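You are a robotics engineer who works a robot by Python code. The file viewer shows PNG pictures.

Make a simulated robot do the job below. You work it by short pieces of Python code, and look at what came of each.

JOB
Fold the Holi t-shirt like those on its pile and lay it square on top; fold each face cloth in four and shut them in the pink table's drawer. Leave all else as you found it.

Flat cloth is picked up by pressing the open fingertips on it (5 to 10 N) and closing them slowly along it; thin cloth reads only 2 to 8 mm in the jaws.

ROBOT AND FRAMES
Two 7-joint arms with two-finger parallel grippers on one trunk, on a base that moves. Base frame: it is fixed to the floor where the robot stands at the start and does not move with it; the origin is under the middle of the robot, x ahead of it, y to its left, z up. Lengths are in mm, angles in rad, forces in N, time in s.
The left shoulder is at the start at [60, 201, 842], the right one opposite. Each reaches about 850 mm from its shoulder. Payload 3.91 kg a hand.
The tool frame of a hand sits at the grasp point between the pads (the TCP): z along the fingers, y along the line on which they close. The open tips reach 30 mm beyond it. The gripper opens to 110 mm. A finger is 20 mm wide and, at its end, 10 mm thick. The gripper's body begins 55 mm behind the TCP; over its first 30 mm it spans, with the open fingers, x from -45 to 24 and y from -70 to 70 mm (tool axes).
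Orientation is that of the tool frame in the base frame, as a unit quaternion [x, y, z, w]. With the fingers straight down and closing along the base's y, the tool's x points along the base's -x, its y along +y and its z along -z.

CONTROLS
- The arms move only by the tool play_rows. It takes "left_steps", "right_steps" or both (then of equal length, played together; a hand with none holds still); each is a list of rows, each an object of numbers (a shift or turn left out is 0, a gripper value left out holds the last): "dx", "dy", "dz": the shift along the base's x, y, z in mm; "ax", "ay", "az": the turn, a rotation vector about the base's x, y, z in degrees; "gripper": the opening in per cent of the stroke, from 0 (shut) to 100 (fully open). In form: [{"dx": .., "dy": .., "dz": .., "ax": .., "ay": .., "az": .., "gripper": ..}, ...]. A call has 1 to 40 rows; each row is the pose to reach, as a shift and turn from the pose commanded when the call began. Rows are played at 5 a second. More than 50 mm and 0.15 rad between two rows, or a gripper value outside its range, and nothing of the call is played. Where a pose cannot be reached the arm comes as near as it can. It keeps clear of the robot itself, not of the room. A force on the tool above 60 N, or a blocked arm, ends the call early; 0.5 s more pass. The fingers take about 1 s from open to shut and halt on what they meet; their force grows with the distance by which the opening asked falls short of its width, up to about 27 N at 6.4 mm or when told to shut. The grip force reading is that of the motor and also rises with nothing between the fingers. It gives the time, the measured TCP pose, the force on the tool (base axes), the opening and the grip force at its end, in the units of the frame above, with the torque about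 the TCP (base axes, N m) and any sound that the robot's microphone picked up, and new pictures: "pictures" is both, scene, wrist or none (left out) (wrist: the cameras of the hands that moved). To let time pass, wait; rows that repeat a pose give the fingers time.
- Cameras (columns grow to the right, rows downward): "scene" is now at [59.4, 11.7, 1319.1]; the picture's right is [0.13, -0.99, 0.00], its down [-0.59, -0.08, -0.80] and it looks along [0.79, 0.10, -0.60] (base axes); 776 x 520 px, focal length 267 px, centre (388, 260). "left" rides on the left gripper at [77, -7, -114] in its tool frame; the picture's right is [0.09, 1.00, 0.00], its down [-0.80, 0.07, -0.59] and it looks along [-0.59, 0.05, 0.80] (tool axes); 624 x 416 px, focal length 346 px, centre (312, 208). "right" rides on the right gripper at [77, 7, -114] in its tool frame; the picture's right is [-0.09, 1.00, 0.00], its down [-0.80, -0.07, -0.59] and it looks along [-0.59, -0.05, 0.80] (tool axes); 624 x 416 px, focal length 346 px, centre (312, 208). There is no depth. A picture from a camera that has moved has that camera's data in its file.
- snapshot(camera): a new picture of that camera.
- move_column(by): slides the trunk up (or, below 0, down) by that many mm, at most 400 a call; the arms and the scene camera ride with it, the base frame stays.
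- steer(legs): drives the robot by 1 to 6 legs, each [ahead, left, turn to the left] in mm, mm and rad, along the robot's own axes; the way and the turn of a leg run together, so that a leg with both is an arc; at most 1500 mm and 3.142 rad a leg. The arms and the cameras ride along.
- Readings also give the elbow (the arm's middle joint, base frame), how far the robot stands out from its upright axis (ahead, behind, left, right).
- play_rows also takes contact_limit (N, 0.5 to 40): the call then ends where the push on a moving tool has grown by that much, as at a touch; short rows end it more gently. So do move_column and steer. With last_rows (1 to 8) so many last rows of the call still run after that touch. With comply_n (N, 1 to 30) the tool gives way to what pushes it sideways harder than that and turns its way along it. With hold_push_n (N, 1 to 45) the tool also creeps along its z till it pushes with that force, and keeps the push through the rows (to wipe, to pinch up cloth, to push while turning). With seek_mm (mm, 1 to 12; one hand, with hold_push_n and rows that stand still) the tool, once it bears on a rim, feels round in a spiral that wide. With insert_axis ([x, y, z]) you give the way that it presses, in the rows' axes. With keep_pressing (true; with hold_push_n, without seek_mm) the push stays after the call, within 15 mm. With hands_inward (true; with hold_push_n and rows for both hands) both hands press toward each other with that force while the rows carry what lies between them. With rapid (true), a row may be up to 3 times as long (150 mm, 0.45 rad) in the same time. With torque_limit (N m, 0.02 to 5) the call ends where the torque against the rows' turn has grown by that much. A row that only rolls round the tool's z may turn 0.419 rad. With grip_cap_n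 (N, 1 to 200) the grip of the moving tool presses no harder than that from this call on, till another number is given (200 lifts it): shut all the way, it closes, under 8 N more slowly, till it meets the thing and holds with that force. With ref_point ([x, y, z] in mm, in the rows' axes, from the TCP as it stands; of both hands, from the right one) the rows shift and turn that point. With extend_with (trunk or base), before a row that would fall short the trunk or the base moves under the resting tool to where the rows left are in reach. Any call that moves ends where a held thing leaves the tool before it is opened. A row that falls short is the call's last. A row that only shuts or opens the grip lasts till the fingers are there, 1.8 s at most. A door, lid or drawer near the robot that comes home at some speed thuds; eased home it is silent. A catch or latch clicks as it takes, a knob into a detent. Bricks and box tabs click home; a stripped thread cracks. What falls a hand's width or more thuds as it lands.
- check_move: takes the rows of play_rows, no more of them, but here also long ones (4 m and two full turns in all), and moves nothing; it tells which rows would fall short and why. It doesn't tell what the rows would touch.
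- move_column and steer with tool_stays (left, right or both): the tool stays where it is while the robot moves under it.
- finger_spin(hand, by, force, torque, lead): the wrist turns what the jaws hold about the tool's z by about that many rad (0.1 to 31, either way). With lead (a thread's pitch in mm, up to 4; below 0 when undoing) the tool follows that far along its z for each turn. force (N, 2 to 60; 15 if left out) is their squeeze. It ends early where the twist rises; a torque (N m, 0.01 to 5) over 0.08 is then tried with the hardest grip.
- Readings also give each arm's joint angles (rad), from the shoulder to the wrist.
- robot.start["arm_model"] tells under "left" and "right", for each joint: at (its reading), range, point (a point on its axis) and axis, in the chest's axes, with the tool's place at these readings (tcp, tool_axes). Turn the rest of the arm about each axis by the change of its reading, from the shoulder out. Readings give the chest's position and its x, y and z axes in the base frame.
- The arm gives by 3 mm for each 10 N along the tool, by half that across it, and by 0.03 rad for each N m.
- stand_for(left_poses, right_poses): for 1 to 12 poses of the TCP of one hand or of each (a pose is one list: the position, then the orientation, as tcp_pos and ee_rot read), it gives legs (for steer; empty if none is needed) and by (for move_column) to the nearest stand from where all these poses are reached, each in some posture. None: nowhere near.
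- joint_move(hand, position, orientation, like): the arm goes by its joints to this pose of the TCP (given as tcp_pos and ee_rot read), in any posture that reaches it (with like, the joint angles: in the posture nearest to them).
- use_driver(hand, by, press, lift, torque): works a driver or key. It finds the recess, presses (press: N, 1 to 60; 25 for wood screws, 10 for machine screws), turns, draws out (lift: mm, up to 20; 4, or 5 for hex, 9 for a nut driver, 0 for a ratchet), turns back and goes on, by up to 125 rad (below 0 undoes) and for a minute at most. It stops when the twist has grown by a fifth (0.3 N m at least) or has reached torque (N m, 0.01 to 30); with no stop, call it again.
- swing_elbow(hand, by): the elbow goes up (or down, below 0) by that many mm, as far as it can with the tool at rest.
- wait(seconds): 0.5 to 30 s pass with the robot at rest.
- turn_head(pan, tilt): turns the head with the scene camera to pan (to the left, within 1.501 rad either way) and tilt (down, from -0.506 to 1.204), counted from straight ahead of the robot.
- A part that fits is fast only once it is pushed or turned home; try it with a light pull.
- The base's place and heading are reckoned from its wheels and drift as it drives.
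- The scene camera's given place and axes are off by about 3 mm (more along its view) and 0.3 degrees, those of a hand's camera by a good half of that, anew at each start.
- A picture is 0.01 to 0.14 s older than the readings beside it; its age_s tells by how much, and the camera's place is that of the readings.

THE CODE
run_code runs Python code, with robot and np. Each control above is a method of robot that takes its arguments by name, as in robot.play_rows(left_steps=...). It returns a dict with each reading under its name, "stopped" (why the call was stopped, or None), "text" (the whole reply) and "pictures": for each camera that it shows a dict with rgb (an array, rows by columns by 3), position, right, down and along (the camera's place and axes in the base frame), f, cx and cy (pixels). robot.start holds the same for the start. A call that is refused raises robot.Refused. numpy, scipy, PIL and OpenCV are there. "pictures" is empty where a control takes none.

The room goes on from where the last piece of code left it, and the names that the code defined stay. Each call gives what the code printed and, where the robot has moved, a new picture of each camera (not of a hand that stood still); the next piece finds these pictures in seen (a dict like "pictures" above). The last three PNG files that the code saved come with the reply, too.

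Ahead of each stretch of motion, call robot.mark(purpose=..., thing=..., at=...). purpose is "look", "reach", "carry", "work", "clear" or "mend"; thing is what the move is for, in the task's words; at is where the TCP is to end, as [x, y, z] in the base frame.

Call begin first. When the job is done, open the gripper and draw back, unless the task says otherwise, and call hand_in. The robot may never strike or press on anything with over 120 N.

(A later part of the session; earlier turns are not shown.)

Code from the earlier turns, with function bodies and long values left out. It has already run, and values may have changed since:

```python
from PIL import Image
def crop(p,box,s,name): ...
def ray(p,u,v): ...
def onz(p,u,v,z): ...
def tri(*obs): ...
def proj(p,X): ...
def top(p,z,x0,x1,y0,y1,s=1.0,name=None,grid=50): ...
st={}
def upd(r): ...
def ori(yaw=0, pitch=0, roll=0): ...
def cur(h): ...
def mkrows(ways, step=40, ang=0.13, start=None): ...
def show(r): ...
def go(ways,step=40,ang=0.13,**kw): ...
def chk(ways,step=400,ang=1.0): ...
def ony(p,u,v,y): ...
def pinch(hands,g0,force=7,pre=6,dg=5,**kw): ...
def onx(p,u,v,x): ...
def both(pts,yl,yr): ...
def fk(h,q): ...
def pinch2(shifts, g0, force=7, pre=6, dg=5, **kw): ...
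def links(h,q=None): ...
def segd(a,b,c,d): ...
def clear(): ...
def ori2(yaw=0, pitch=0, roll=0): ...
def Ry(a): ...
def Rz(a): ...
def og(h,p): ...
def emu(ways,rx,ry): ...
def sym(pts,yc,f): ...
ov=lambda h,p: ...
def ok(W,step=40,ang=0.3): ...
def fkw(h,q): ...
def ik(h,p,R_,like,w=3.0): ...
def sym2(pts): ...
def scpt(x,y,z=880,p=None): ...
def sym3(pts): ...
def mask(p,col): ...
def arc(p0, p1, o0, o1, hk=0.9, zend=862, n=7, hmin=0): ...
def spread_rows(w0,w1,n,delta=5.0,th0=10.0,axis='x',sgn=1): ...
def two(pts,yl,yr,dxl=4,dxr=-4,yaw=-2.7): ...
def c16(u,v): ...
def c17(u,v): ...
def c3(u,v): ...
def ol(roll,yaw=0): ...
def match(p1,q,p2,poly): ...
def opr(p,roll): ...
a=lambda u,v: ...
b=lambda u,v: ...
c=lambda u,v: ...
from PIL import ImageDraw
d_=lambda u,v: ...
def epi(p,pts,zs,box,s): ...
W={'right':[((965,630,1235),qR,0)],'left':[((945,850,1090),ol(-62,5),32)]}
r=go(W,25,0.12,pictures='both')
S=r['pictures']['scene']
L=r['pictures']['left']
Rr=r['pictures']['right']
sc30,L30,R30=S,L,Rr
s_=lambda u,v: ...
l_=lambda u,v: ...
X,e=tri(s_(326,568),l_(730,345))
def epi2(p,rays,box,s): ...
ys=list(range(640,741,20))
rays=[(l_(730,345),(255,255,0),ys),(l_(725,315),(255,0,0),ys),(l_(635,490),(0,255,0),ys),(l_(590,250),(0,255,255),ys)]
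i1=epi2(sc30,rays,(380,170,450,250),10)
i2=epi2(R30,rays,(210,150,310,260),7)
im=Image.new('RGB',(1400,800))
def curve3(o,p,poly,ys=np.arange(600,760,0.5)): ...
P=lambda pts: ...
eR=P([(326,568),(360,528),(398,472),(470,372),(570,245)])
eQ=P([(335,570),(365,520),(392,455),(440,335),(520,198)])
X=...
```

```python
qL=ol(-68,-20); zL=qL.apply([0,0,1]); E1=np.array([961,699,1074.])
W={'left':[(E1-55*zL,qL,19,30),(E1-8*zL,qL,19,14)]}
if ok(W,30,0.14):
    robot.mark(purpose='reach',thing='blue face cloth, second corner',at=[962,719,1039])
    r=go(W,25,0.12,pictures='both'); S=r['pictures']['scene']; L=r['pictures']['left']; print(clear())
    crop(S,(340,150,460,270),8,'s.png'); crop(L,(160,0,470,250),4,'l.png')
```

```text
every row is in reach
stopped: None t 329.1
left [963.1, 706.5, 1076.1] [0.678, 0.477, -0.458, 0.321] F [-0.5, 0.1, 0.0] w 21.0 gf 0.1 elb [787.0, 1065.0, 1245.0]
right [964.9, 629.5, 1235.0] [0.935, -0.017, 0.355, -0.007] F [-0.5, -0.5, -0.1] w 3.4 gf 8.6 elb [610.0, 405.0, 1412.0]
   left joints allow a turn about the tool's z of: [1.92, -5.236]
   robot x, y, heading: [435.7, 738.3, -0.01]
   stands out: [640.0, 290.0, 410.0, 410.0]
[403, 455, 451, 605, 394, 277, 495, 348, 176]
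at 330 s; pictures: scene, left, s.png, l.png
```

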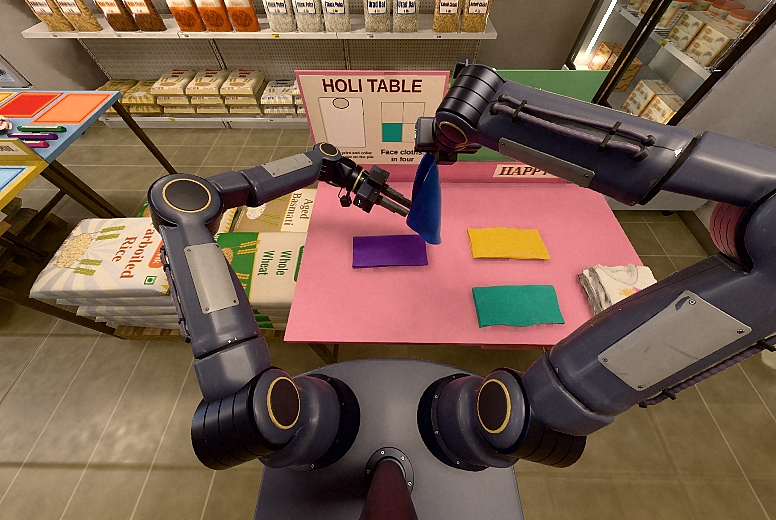

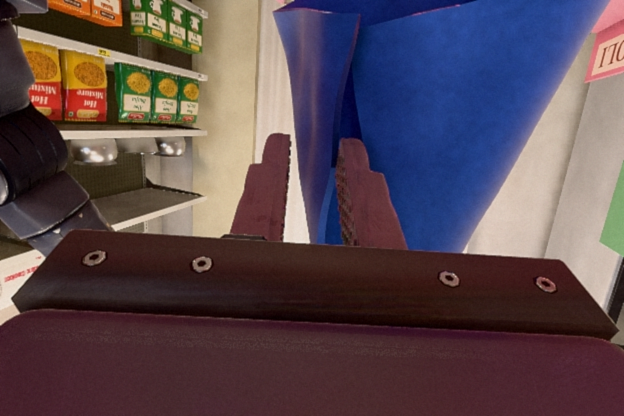

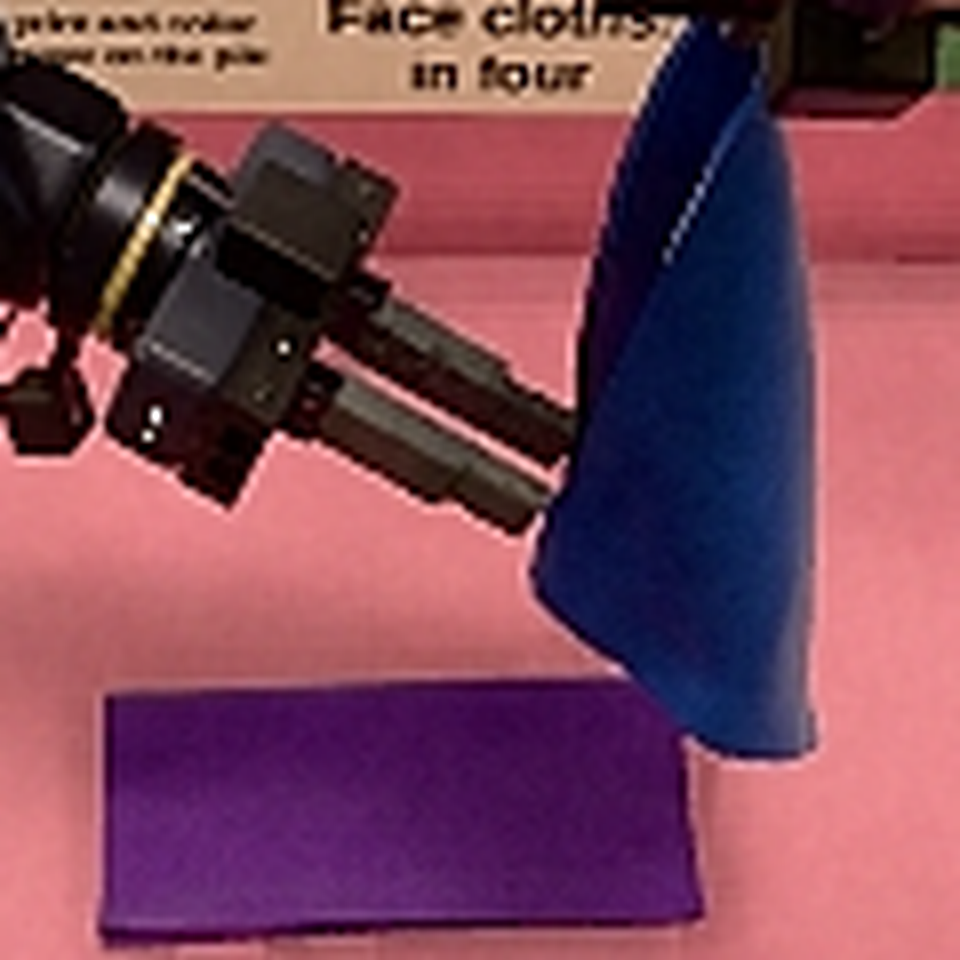

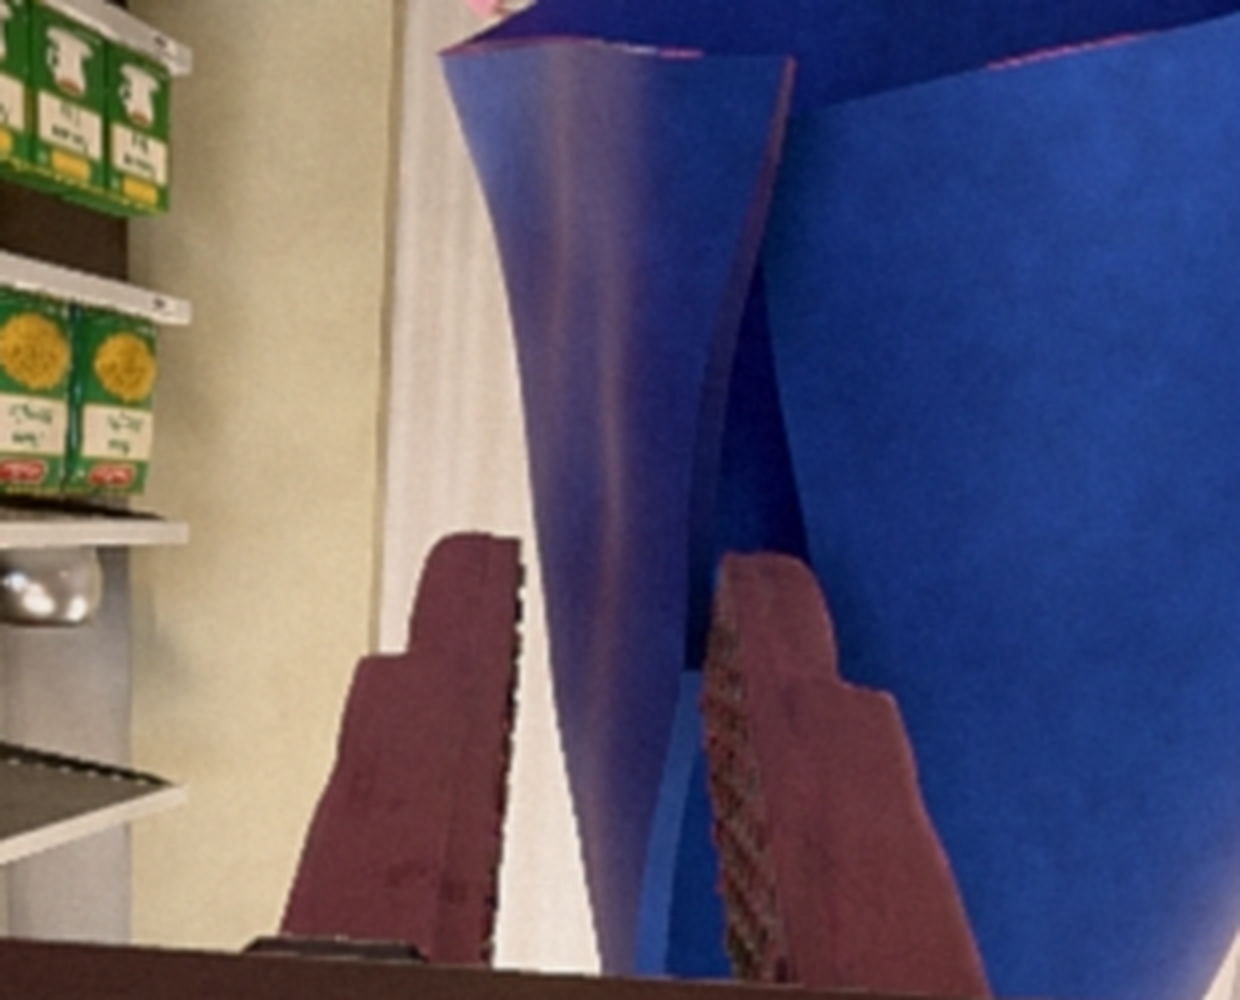

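```python
sc31,L31=S,L
R31=robot.snapshot(camera='right')['pictures']['right']
pl,ql=cur('left'); tool=lambda X: ql.inv().apply(X-pl).round(1)
l2=lambda u,v:(L31,160+u/4,v/4)
P2=lambda pts:[(340+u/8,150+v/8) for u,v in pts]
eR=P2([(533,575),(545,520),(565,480),(612,375),(680,235),(750,105)]); eQ=P2([(575,520),(575,420),(585,310),(615,190),(685,25)])
for uv in [(790,60),(740,280),(705,480),(690,680),(655,900)]:
    dd,X=curve3(l2(*uv),sc31,eR); print('R',X.round(),round(dd,2),tool(X))
for uv in [(820,108),(768,260),(785,420),(808,550)]:
    dd,X=curve3(l2(*uv),sc31,eQ); print('Q',X.round(),round(dd,2),tool(X))
for t in ([10,10.5,30],[10,-10.5,30],[-10,10.5,30],[10,20.5,30]):
    X=pl+ql.apply(t); print(t,((proj(L31,X)-[160,0])*4).round(),((proj(sc31,X)-[340,150])*8).round())
crop(R31,(170,90,370,260),5,'r.png')
crop(L31,(290,80,400,230),8,'l.png')
```

```text
R [ 968.  682. 1005.] 0.07 [57.9 13.6 46.8]
R [ 965.  680. 1026.] 0.08 [37.4 11.  41.2]
R [ 963.  677. 1047.] 0.05 [16.5  9.7 36.7]
R [ 962.  672. 1071.] 0.04 [-7.5 10.8 32.9]
R [ 959.  666. 1101.] 0.06 [-38.2   9.7  27.8]
Q [ 970.  672. 1007.] 5.81 [52.8 18.5 53.7]
Q [ 966.  670. 1022.] 3.06 [37.4 14.9 50.6]
Q [ 970.  670. 1040.] 0.01 [21.7 18.8 43.9]
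Q [ 974.  670. 1054.] 0.06 [ 9.2 22.8 36.2]
[10, 10.5, 30] [708. 558.] [546. 478.]
[10, -10.5, 30] [522. 543.] [527. 524.]
[-10, 10.5, 30] [686. 709.] [573. 443.]
[10, 20.5, 30] [795. 565.] [555. 457.]
at 331 s; pictures: r.png, l.png
```

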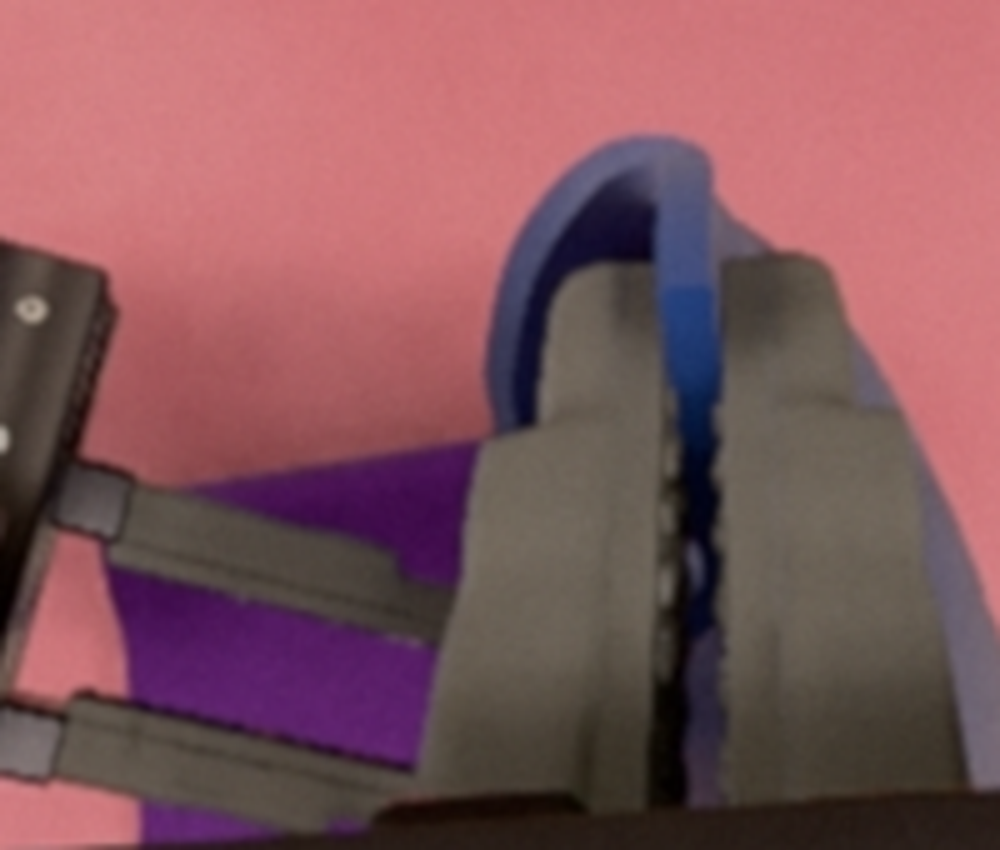

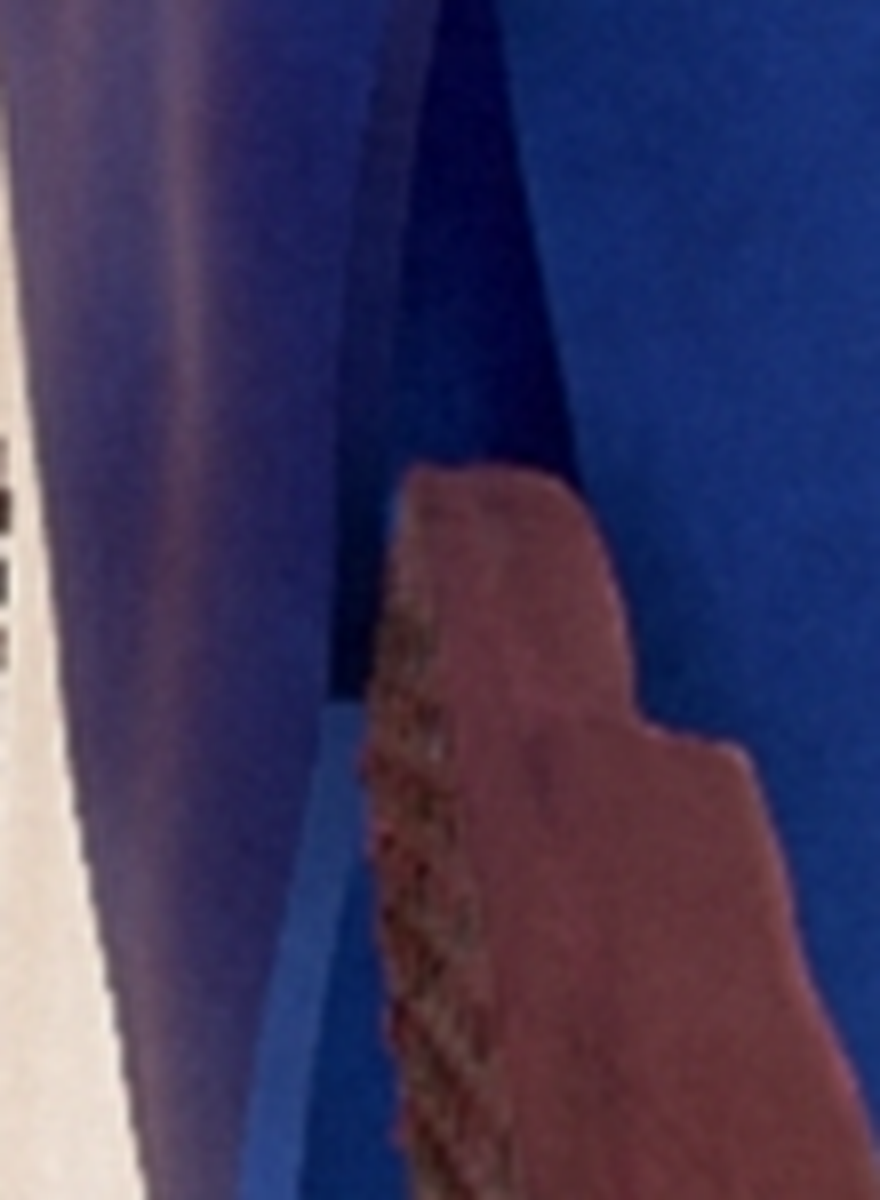

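```python
E2=np.array([961,691,1094.])
robot.mark(purpose='mend',thing='blue face cloth, second corner',at=[float(v) for v in E2-44*zL])
r=go({'left':[(E2-44*zL,qL,21,12)]},12,0.12,pictures='both'); S=r['pictures']['scene']; L=r['pictures']['left']
crop(S,(340,150,460,270),8,'s.png'); crop(L,(160,0,470,250),4,'l.png')
```

```text
stopped: None t 332.6
left [975.0, 729.5, 1111.6] [0.678, 0.477, -0.458, 0.32] F [-0.5, 0.3, -0.1] w 23.9 gf 0.0 elb [779.0, 1070.0, 1259.0]
right [964.9, 629.6, 1235.1] [0.935, -0.017, 0.355, -0.007] F [-0.6, -0.5, -0.3] w 3.4 gf 9.0 elb [610.0, 405.0, 1412.0]
   left joints allow a turn about the tool's z of: [1.92, -5.061]
   robot x, y, heading: [435.7, 738.3, -0.01]
   stands out: [650.0, 290.0, 420.0, 410.0]
at 333 s; pictures: scene, left, s.png, l.png
```

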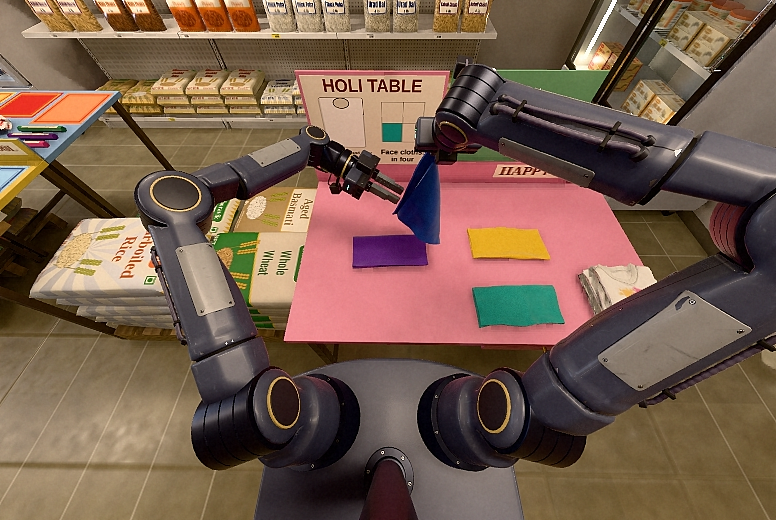

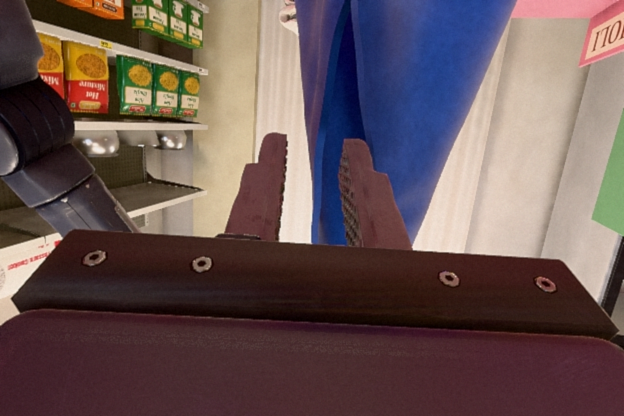

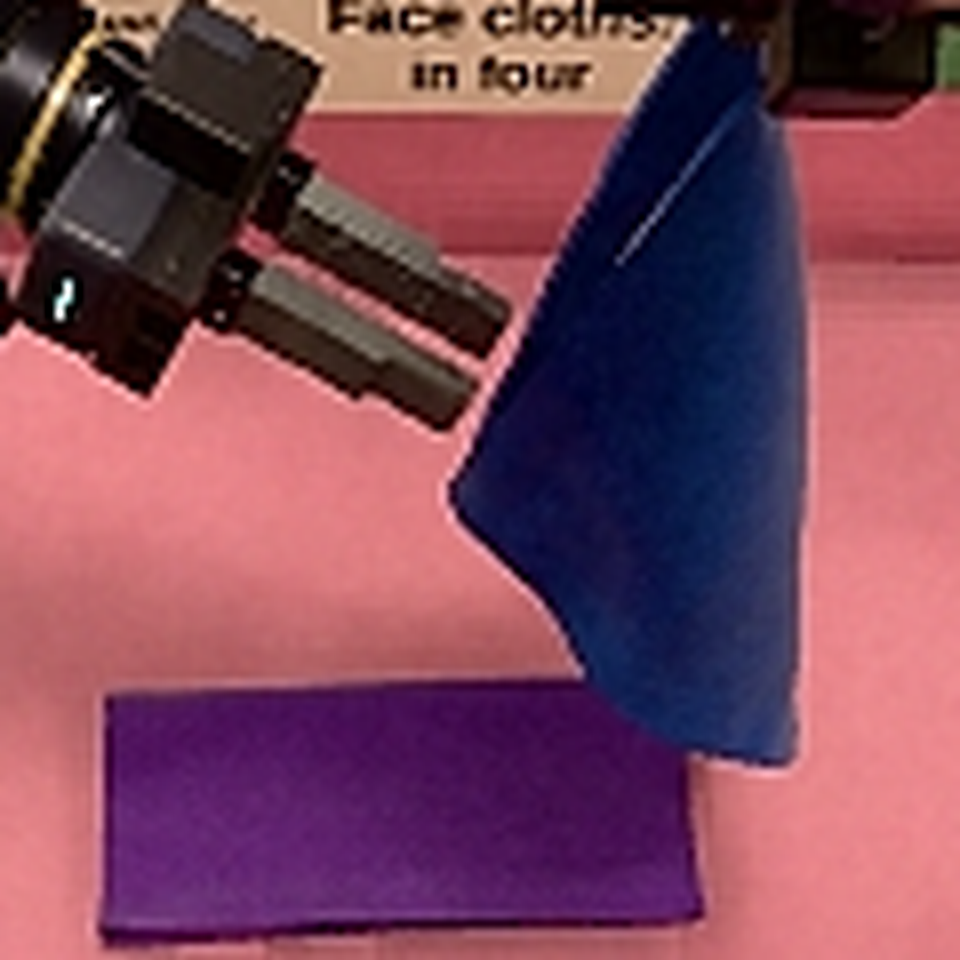

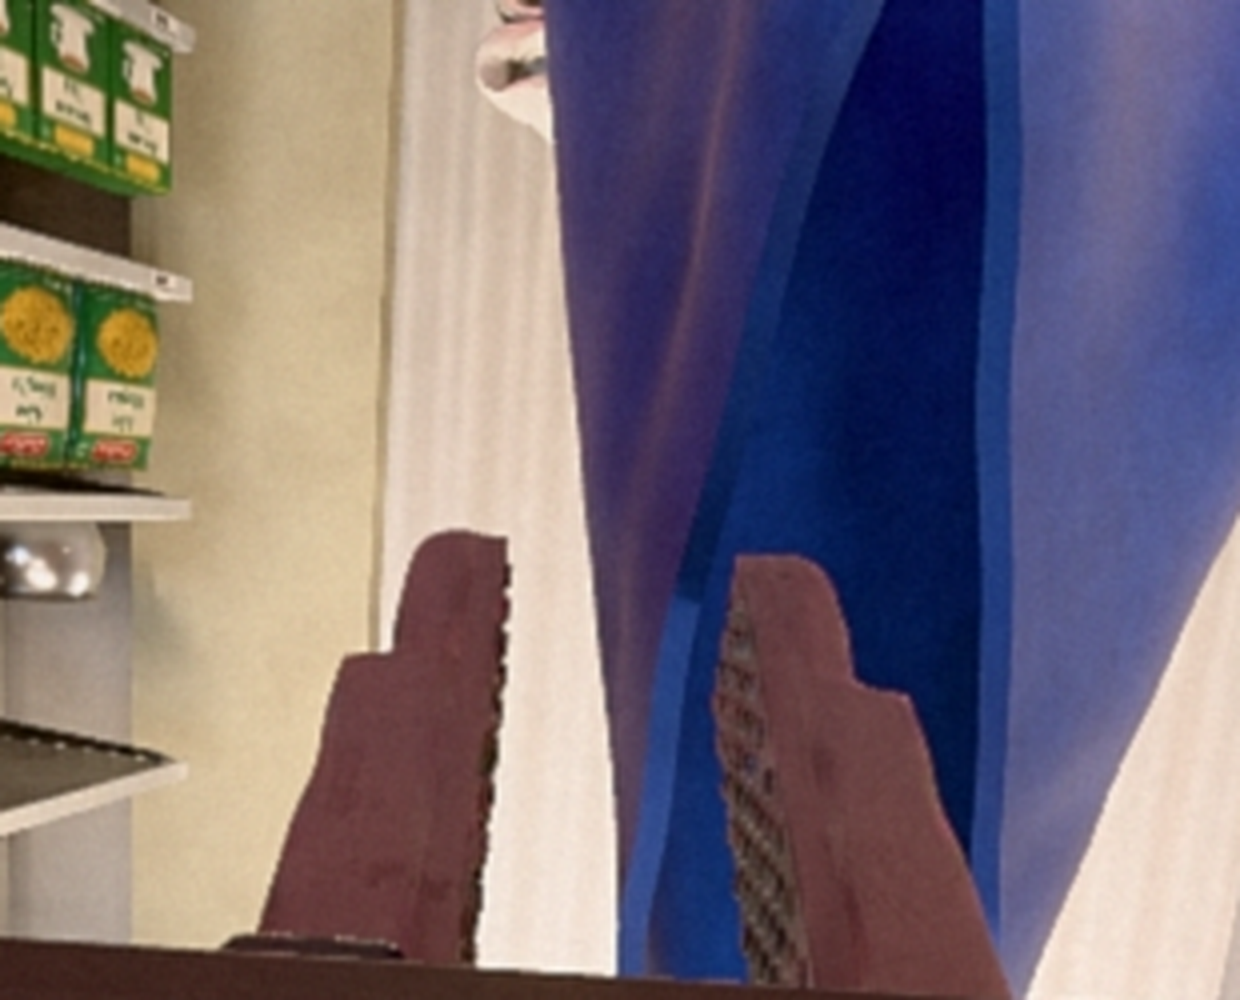

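```python
pl,ql=cur('left'); yL=ql.apply([0,1,0]); xL=ql.apply([1,0,0])
robot.mark(purpose='reach',thing='blue face cloth, second corner',at=[float(v) for v in pl+8*yL+35*zL])
r=go({'left':[(pl+8*yL+2*zL,qL,21,5),(pl+8*yL+35*zL,qL,21,12)]},12,0.12,pictures='both'); S=r['pictures']['scene']; L=r['pictures']['left']
crop(S,(340,150,460,270),8,'s.png'); crop(L,(160,0,470,250),4,'l.png')
```

```text
stopped: None t 334.9
left [971.0, 696.2, 1097.5] [0.682, 0.473, -0.457, 0.319] F [-0.5, 0.4, 0.0] w 23.9 gf 0.1 elb [790.0, 1053.0, 1251.0]
right [964.9, 629.4, 1235.1] [0.935, -0.017, 0.355, -0.007] F [-0.5, -0.5, -0.2] w 3.4 gf 9.4 elb [610.0, 405.0, 1412.0]
   left joints allow a turn about the tool's z of: [1.92, -5.061]
   robot x, y, heading: [435.7, 738.3, -0.01]
   stands out: [640.0, 290.0, 400.0, 410.0]
at 335 s; pictures: scene, left, s.png, l.png
```

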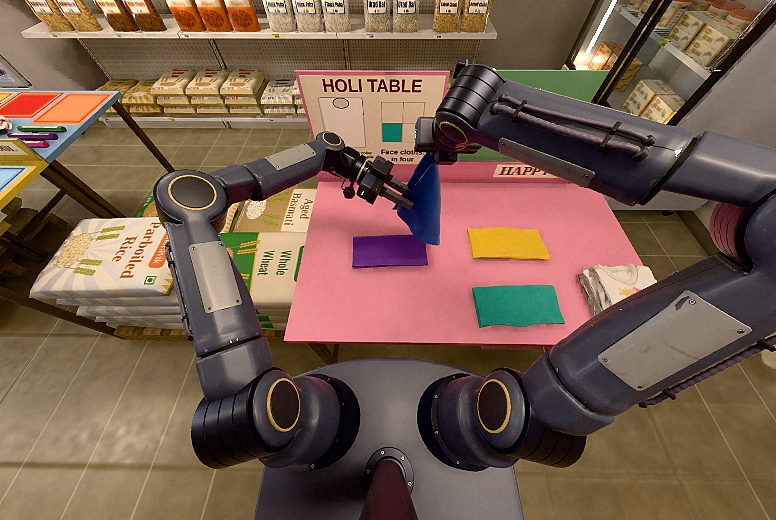

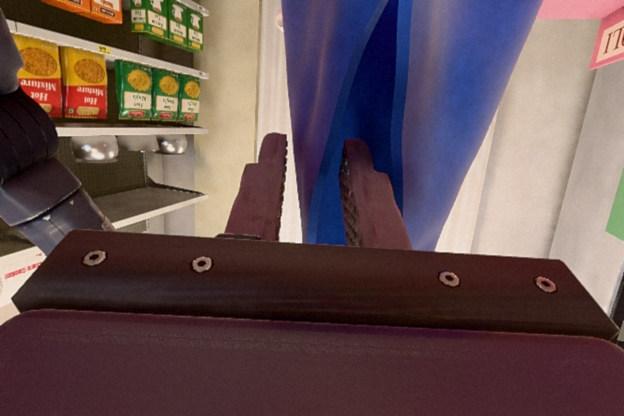

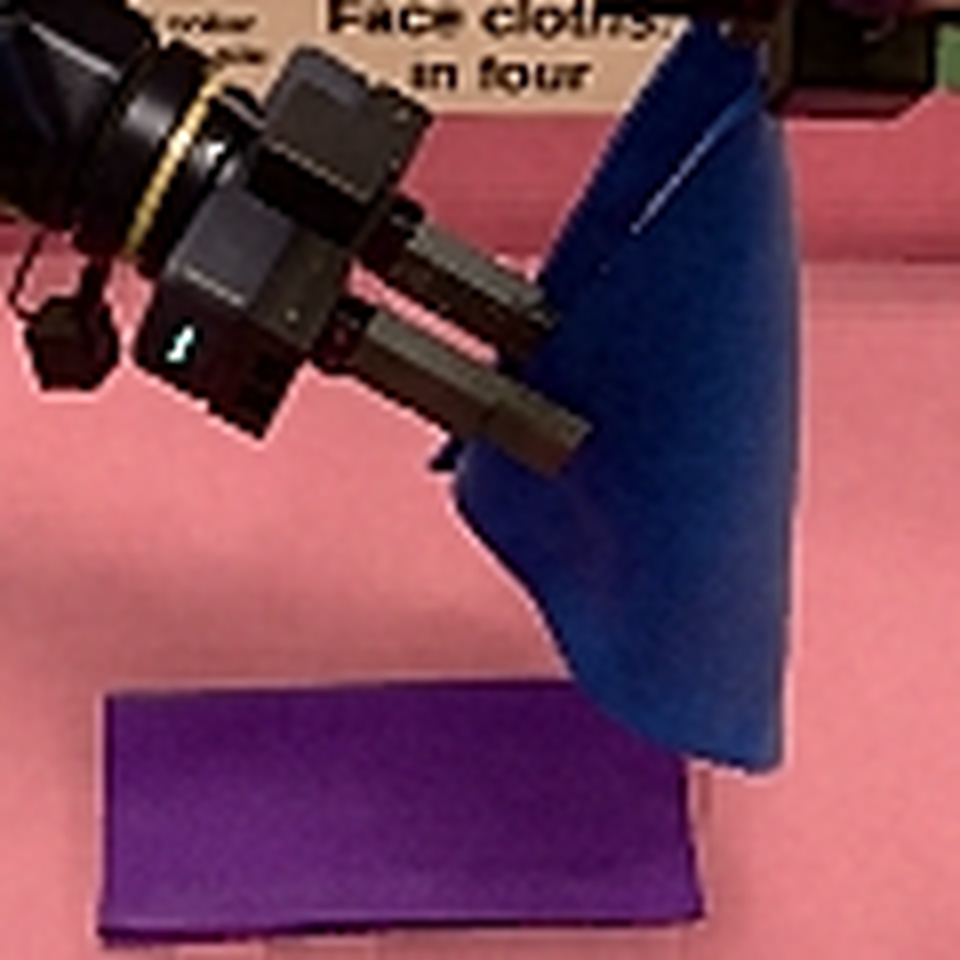

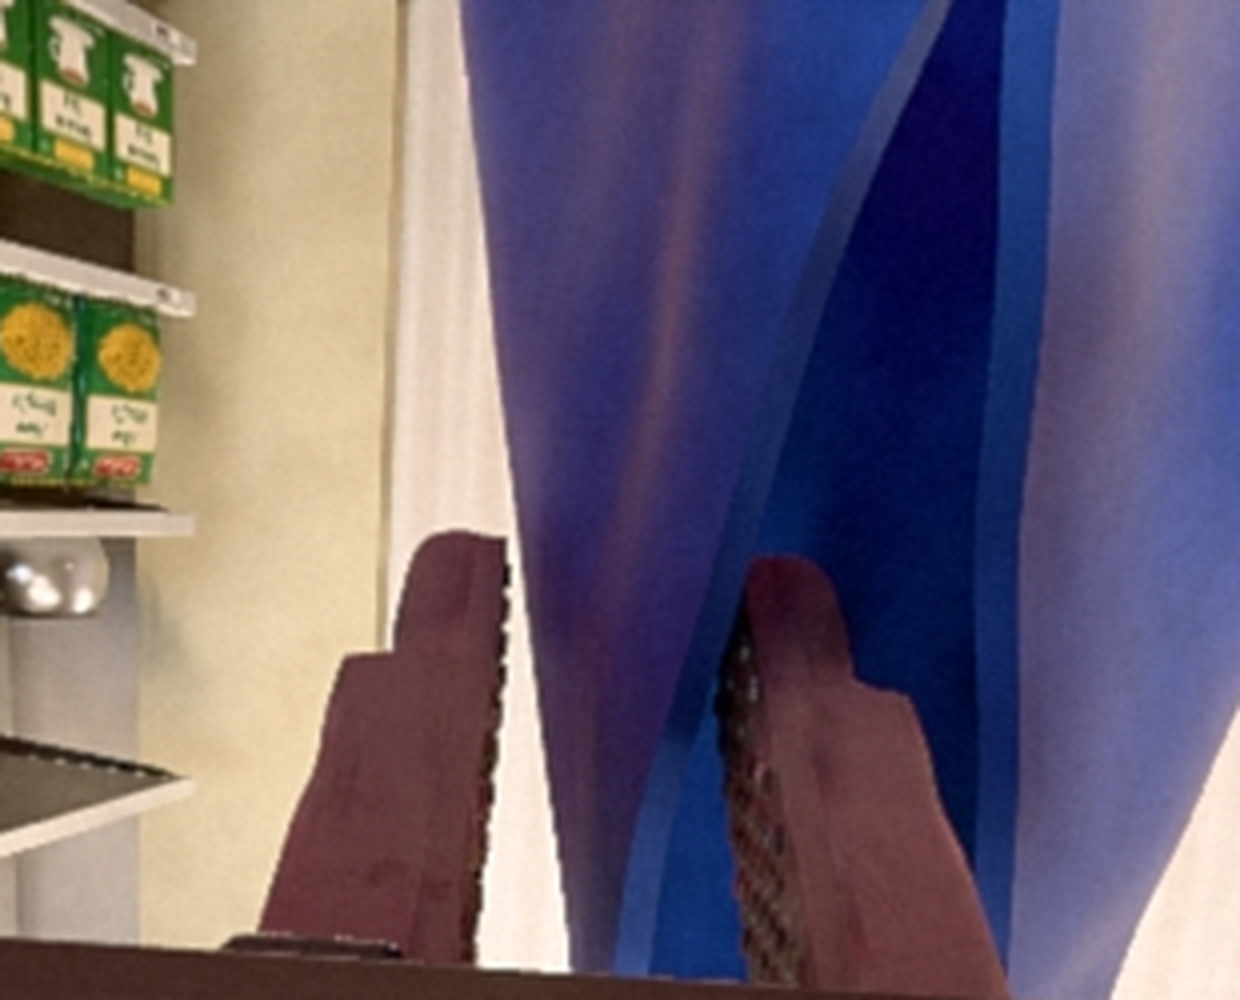

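```python
sc32,L32=S,L
pl,ql=cur('left'); tool=lambda X: ql.inv().apply(X-pl).round(1)
l2=lambda u,v:(L32,160+u/4,v/4)
eR=P2([(455,495),(470,455),(500,410),(550,335),(635,230),(750,95)])
G=np.array([970,629.5,1229])
for uv in [(935,10),(860,160),(800,330),(735,550),(680,730),(640,900)]:
    dd,X=curve3(l2(*uv),sc32,eR); print('R',X.round(),round(dd,2),tool(X),np.linalg.norm(X-G).round())
for uv in [(455,495),(430,468)]:
    for x in (975,985,995,1005):
        X=onx(sc32,340+uv[0]/8,150+uv[1]/8,x); print(uv,X.round(),tool(X),np.linalg.norm(X-G).round(),((proj(L32,X)-[160,0])*4).round())
R32=robot.snapshot(camera='right')['pictures']['right']; crop(R32,(170,90,370,260),5,'r.png')
```

```text
R [ 995.  704. 1032.] 0.04 [66.4 19.8 10.1] 212.0
R [ 990.  702. 1043.] 0.06 [55.5 15.9  9. ] 201.0
R [ 986.  699. 1056.] 0.06 [41.8 13.3  8.5] 188.0
R [ 981.  693. 1075.] 0.02 [21.1 10.5  8.1] 167.0
R [ 976.  688. 1094.] 0.01 [0.9 7.6 7.3] 147.0
R [ 971.  680. 1115.] 0.07 [-22.1   5.7   7.3] 125.0
(455, 495) [ 975.  709. 1037.] [61.3 -0.9 10.6] 208.0 [662.  57.]
(455, 495) [ 985.  708. 1026.] [72.4  8.7 11.9] 218.0 [ 803. -100.]
(455, 495) [ 995.  708. 1015.] [83.5 18.2 13.3] 229.0 [ 959. -273.]
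(455, 495) [1005.  707. 1004.] [94.7 27.7 14.7] 240.0 [1131. -465.]
(430, 468) [ 975.  718. 1050.] [52.3 -3.8 -1.8] 200.0 [615. 212.]
(430, 468) [ 985.  717. 1039.] [63.3  5.6 -0.7] 210.0 [760.  58.]
(430, 468) [ 995.  717. 1029.] [74.2 15.1  0.4] 220.0 [ 920. -112.]
(430, 468) [1005.  716. 1018.] [85.2 24.6  1.5] 231.0 [1099. -302.]
at 339 s; pictures: r.png
```

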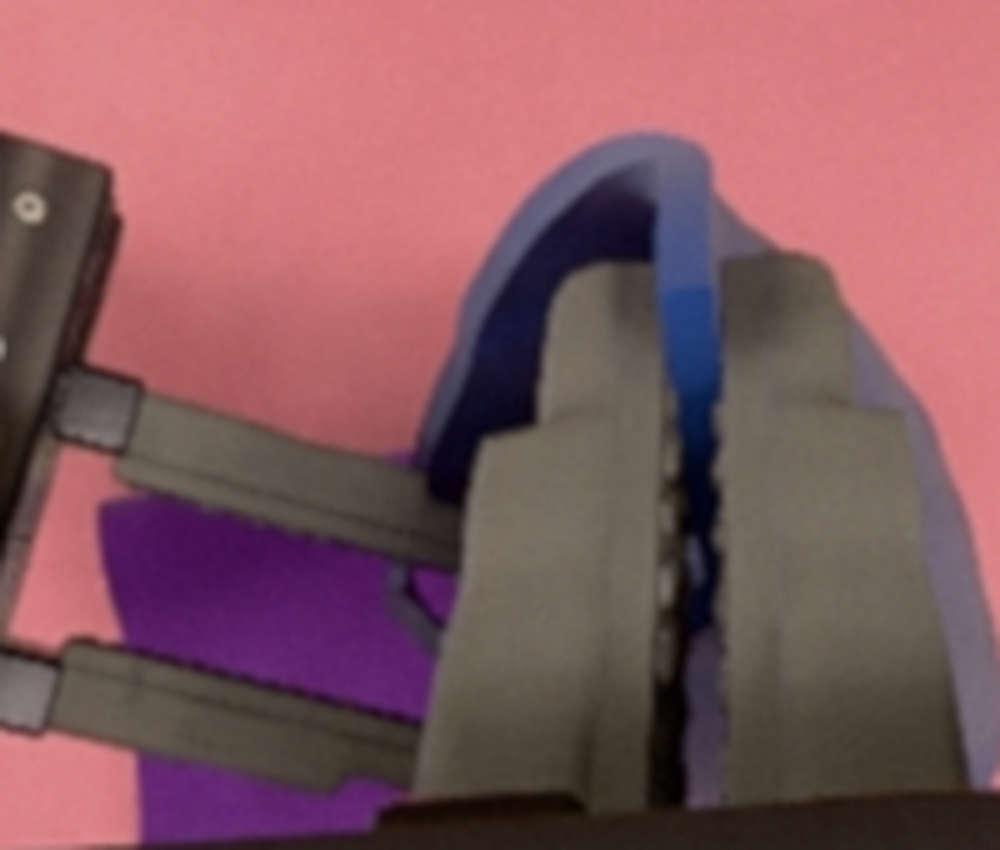

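```python
tg=pl+ql.apply([63,4,4])
robot.mark(purpose='reach',thing='blue face cloth, second corner',at=[float(v) for v in tg])
r=go({'left':[(tg,qL,21,13)]},12,0.12,pictures='both'); S=r['pictures']['scene']; L=r['pictures']['left']
crop(S,(340,150,460,270),8,'s.png'); crop(L,(160,0,470,250),4,'l.png')
```

```text
stopped: None t 340.5
left [983.0, 714.0, 1037.5] [0.678, 0.474, -0.458, 0.325] F [-0.5, 0.1, -0.1] w 23.9 gf 0.0 elb [801.0, 1060.0, 1215.0]
right [965.0, 629.5, 1235.0] [0.935, -0.017, 0.355, -0.007] F [-0.4, -0.5, -0.2] w 3.4 gf 9.4 elb [610.0, 405.0, 1412.0]
   left joints allow a turn about the tool's z of: [1.745, -5.236]
   robot x, y, heading: [435.7, 738.3, -0.01]
   stands out: [660.0, 290.0, 410.0, 410.0]
at 341 s; pictures: scene, left, s.png, l.png
```

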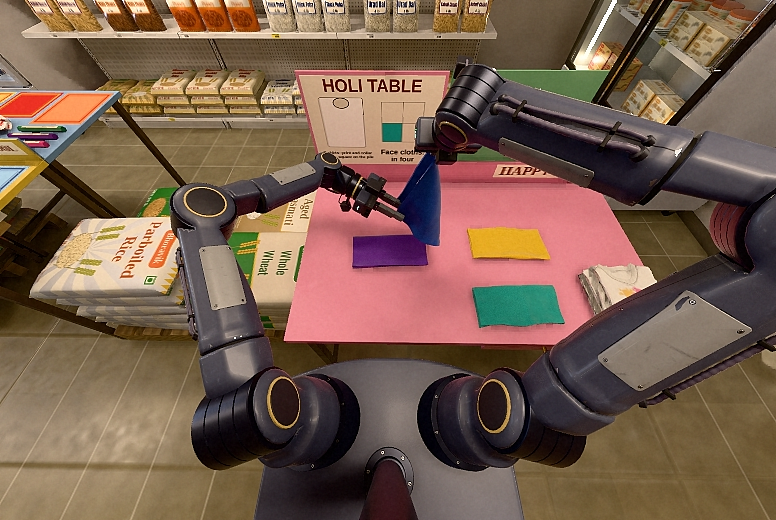

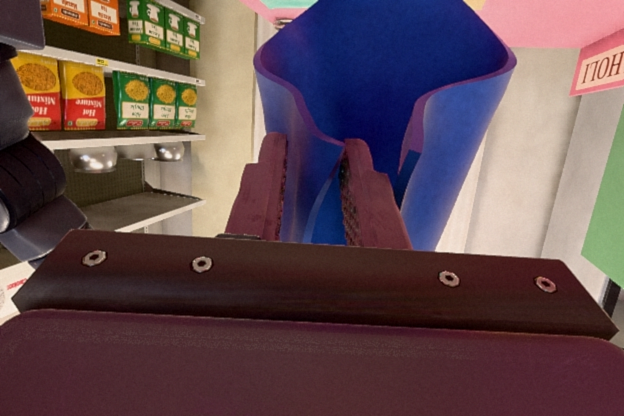

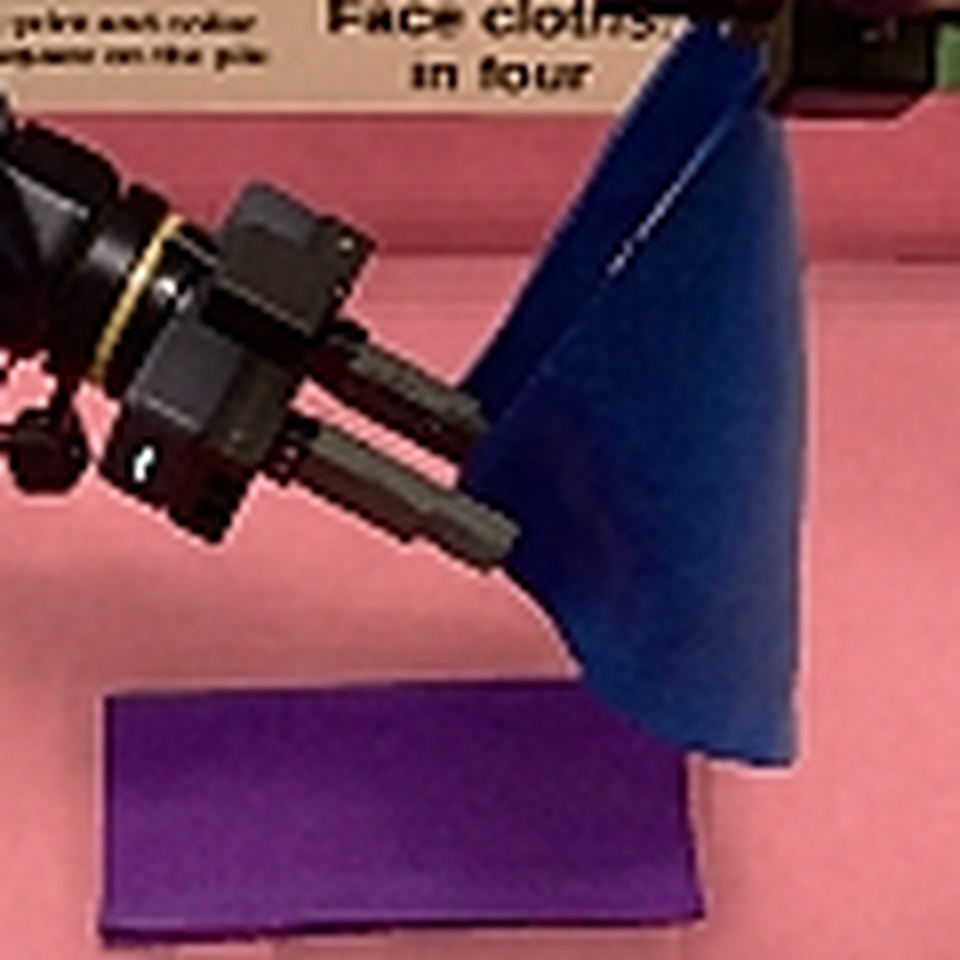

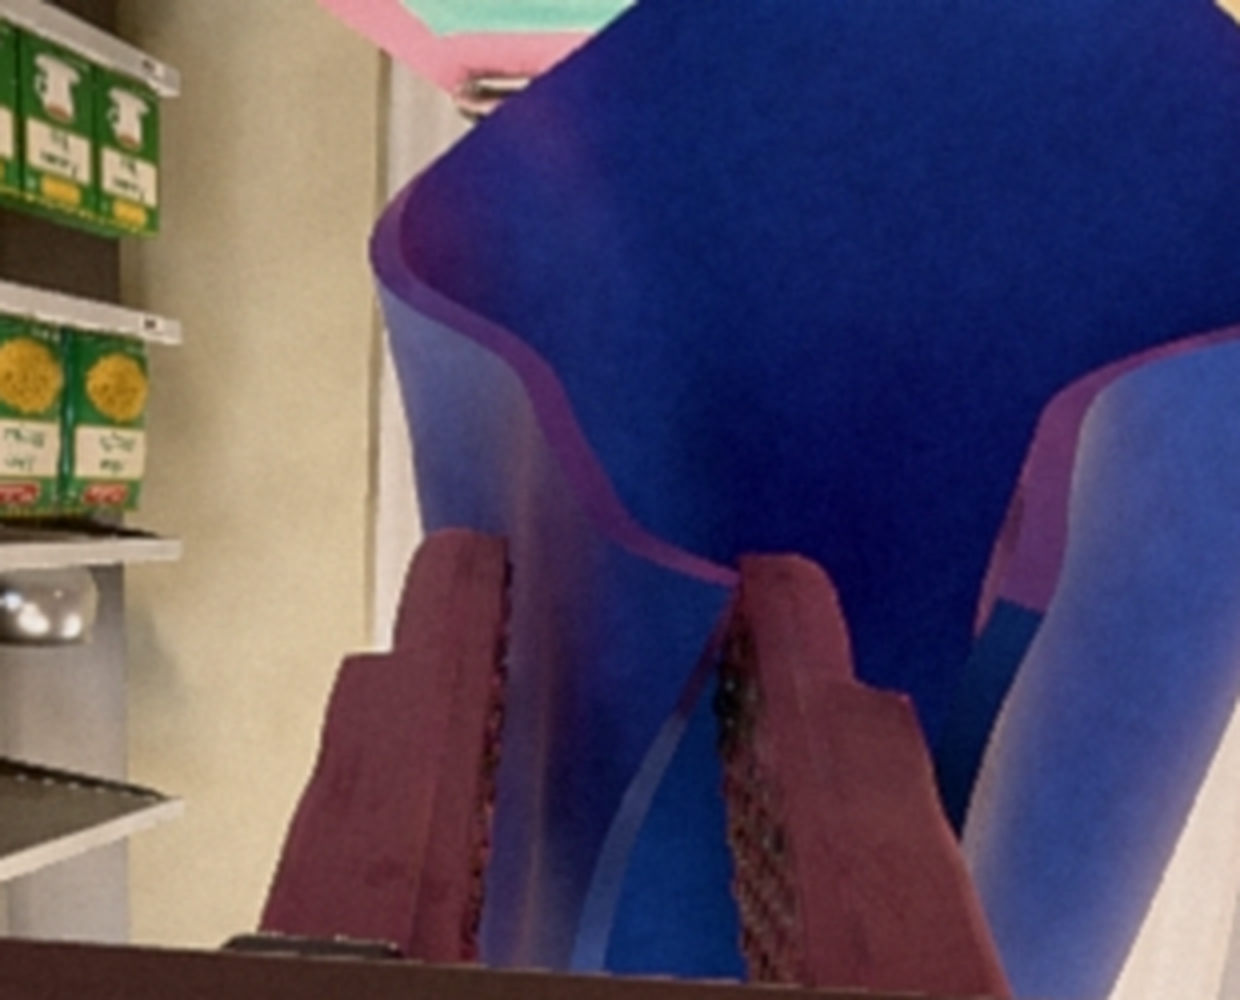

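```python
d=4*zL
rows=[dict(dx=float(d[0]),dy=float(d[1]),dz=float(d[2]),gripper=g) for g in (10.,0.)]
r=upd(robot.play_rows(left_steps=rows,pictures='wrist')); show(r); crop(r['pictures']['left'],(160,0,470,250),4,'l.png')
```

```text
stopped: None t 341.6
left [980.4, 709.8, 1036.5] [0.678, 0.474, -0.458, 0.324] F [-0.7, 0.4, -0.1] w 2.9 gf 27.4 elb [801.0, 1059.0, 1215.0]
right [964.9, 629.5, 1235.0] [0.935, -0.017, 0.355, -0.007] F [-0.4, -0.5, -0.3] w 3.4 gf 9.3 elb [610.0, 405.0, 1412.0]
   left joints allow a turn about the tool's z of: [1.745, -5.236]
   robot x, y, heading: [435.7, 738.3, -0.01]
   stands out: [660.0, 290.0, 410.0, 410.0]
at 342 s; pictures: scene, left, l.png
```

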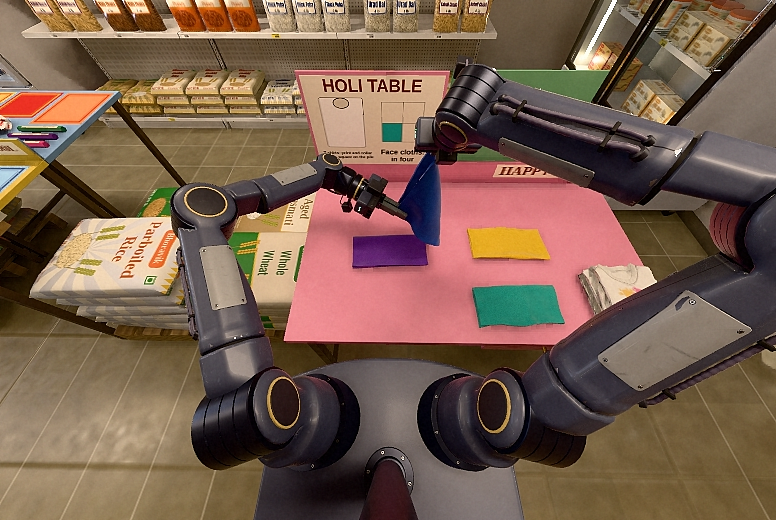

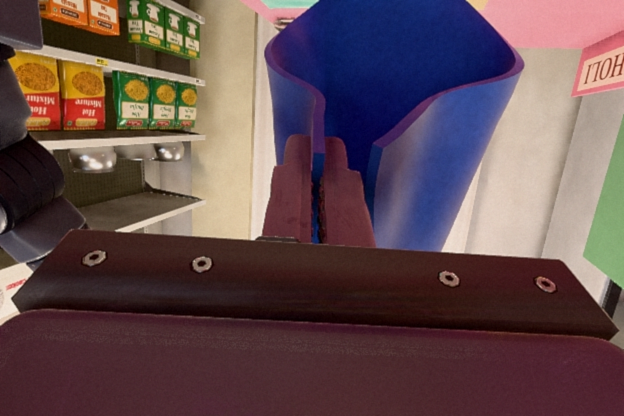

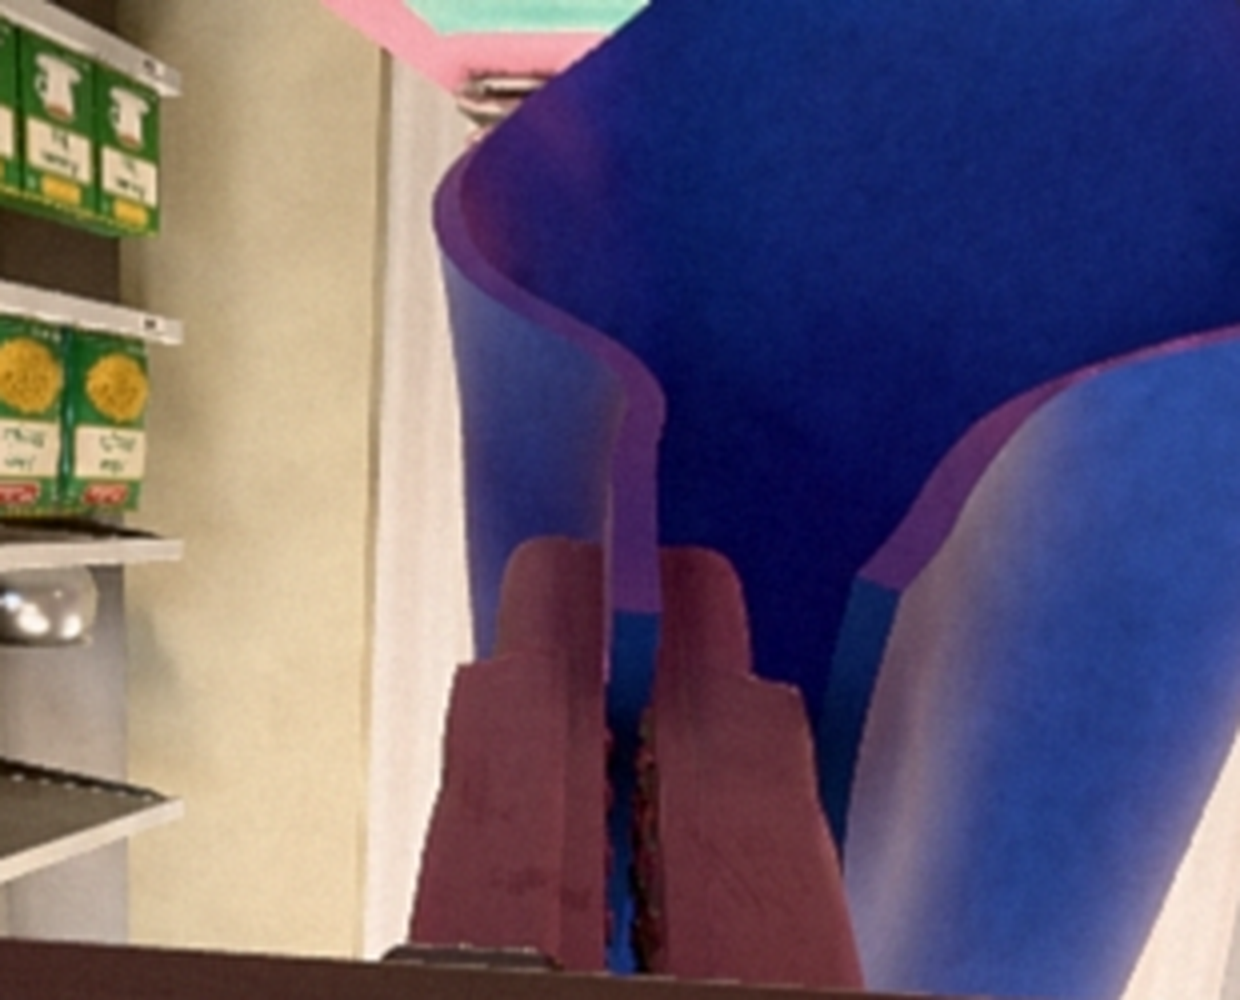

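```python
W={'right':[((950,625,1215),ori(155,30),0),((925,622,1190),ori(130,18),0),((900,620,1165),ori(108,8),0),((880,620,1140),ori(90,0),0)],
   'left':[((960,750,1055),ol(-50,-14),0),((930,795,1080),ol(-33,-8),0),((902,822,1110),ol(-16,-3),0),((880,832,1140),ol(0,0),0)]}
if ok(W,30,0.13):
    robot.mark(purpose='work',thing='blue face cloth: spread it',at=[880,832,1140])
    r=go(W,30,0.13,pictures='both'); print(clear(),st['left_joint angles'],st['right_joint angles'])
    S=r['pictures']['scene']; crop(S,(280,120,490,330),5,'s.png')
```

```text
every row is in reach
stopped: None t 346.1
left [880.9, 832.0, 1140.2] [0.708, 0.707, 0.002, 0.001] F [-0.8, -2.4, -0.5] w 2.9 gf 26.8 elb [637.0, 1015.0, 1420.0]
right [880.0, 620.7, 1140.5] [0.708, -0.706, 0.001, 0.002] F [0.0, 2.7, 0.4] w 3.4 gf 8.6 elb [648.0, 418.0, 1399.0]
   left joints allow a turn about the tool's z of: [2.269, -4.189]
   right joints allow a turn about the tool's z of: [4.189, -2.618]
   robot x, y, heading: [435.7, 738.3, -0.01]
   stands out: [500.0, 290.0, 350.0, 400.0]
[403, 464, 464, 469, 210, 210, 468, 210, 210] [-0.211, 0.426, 0.297, 1.6, -0.447, 1.328, -0.918] [0.093, 0.471, 0.679, 1.607, -0.597, 1.405, -0.846]
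at 347 s; pictures: scene, right, left, s.png
```

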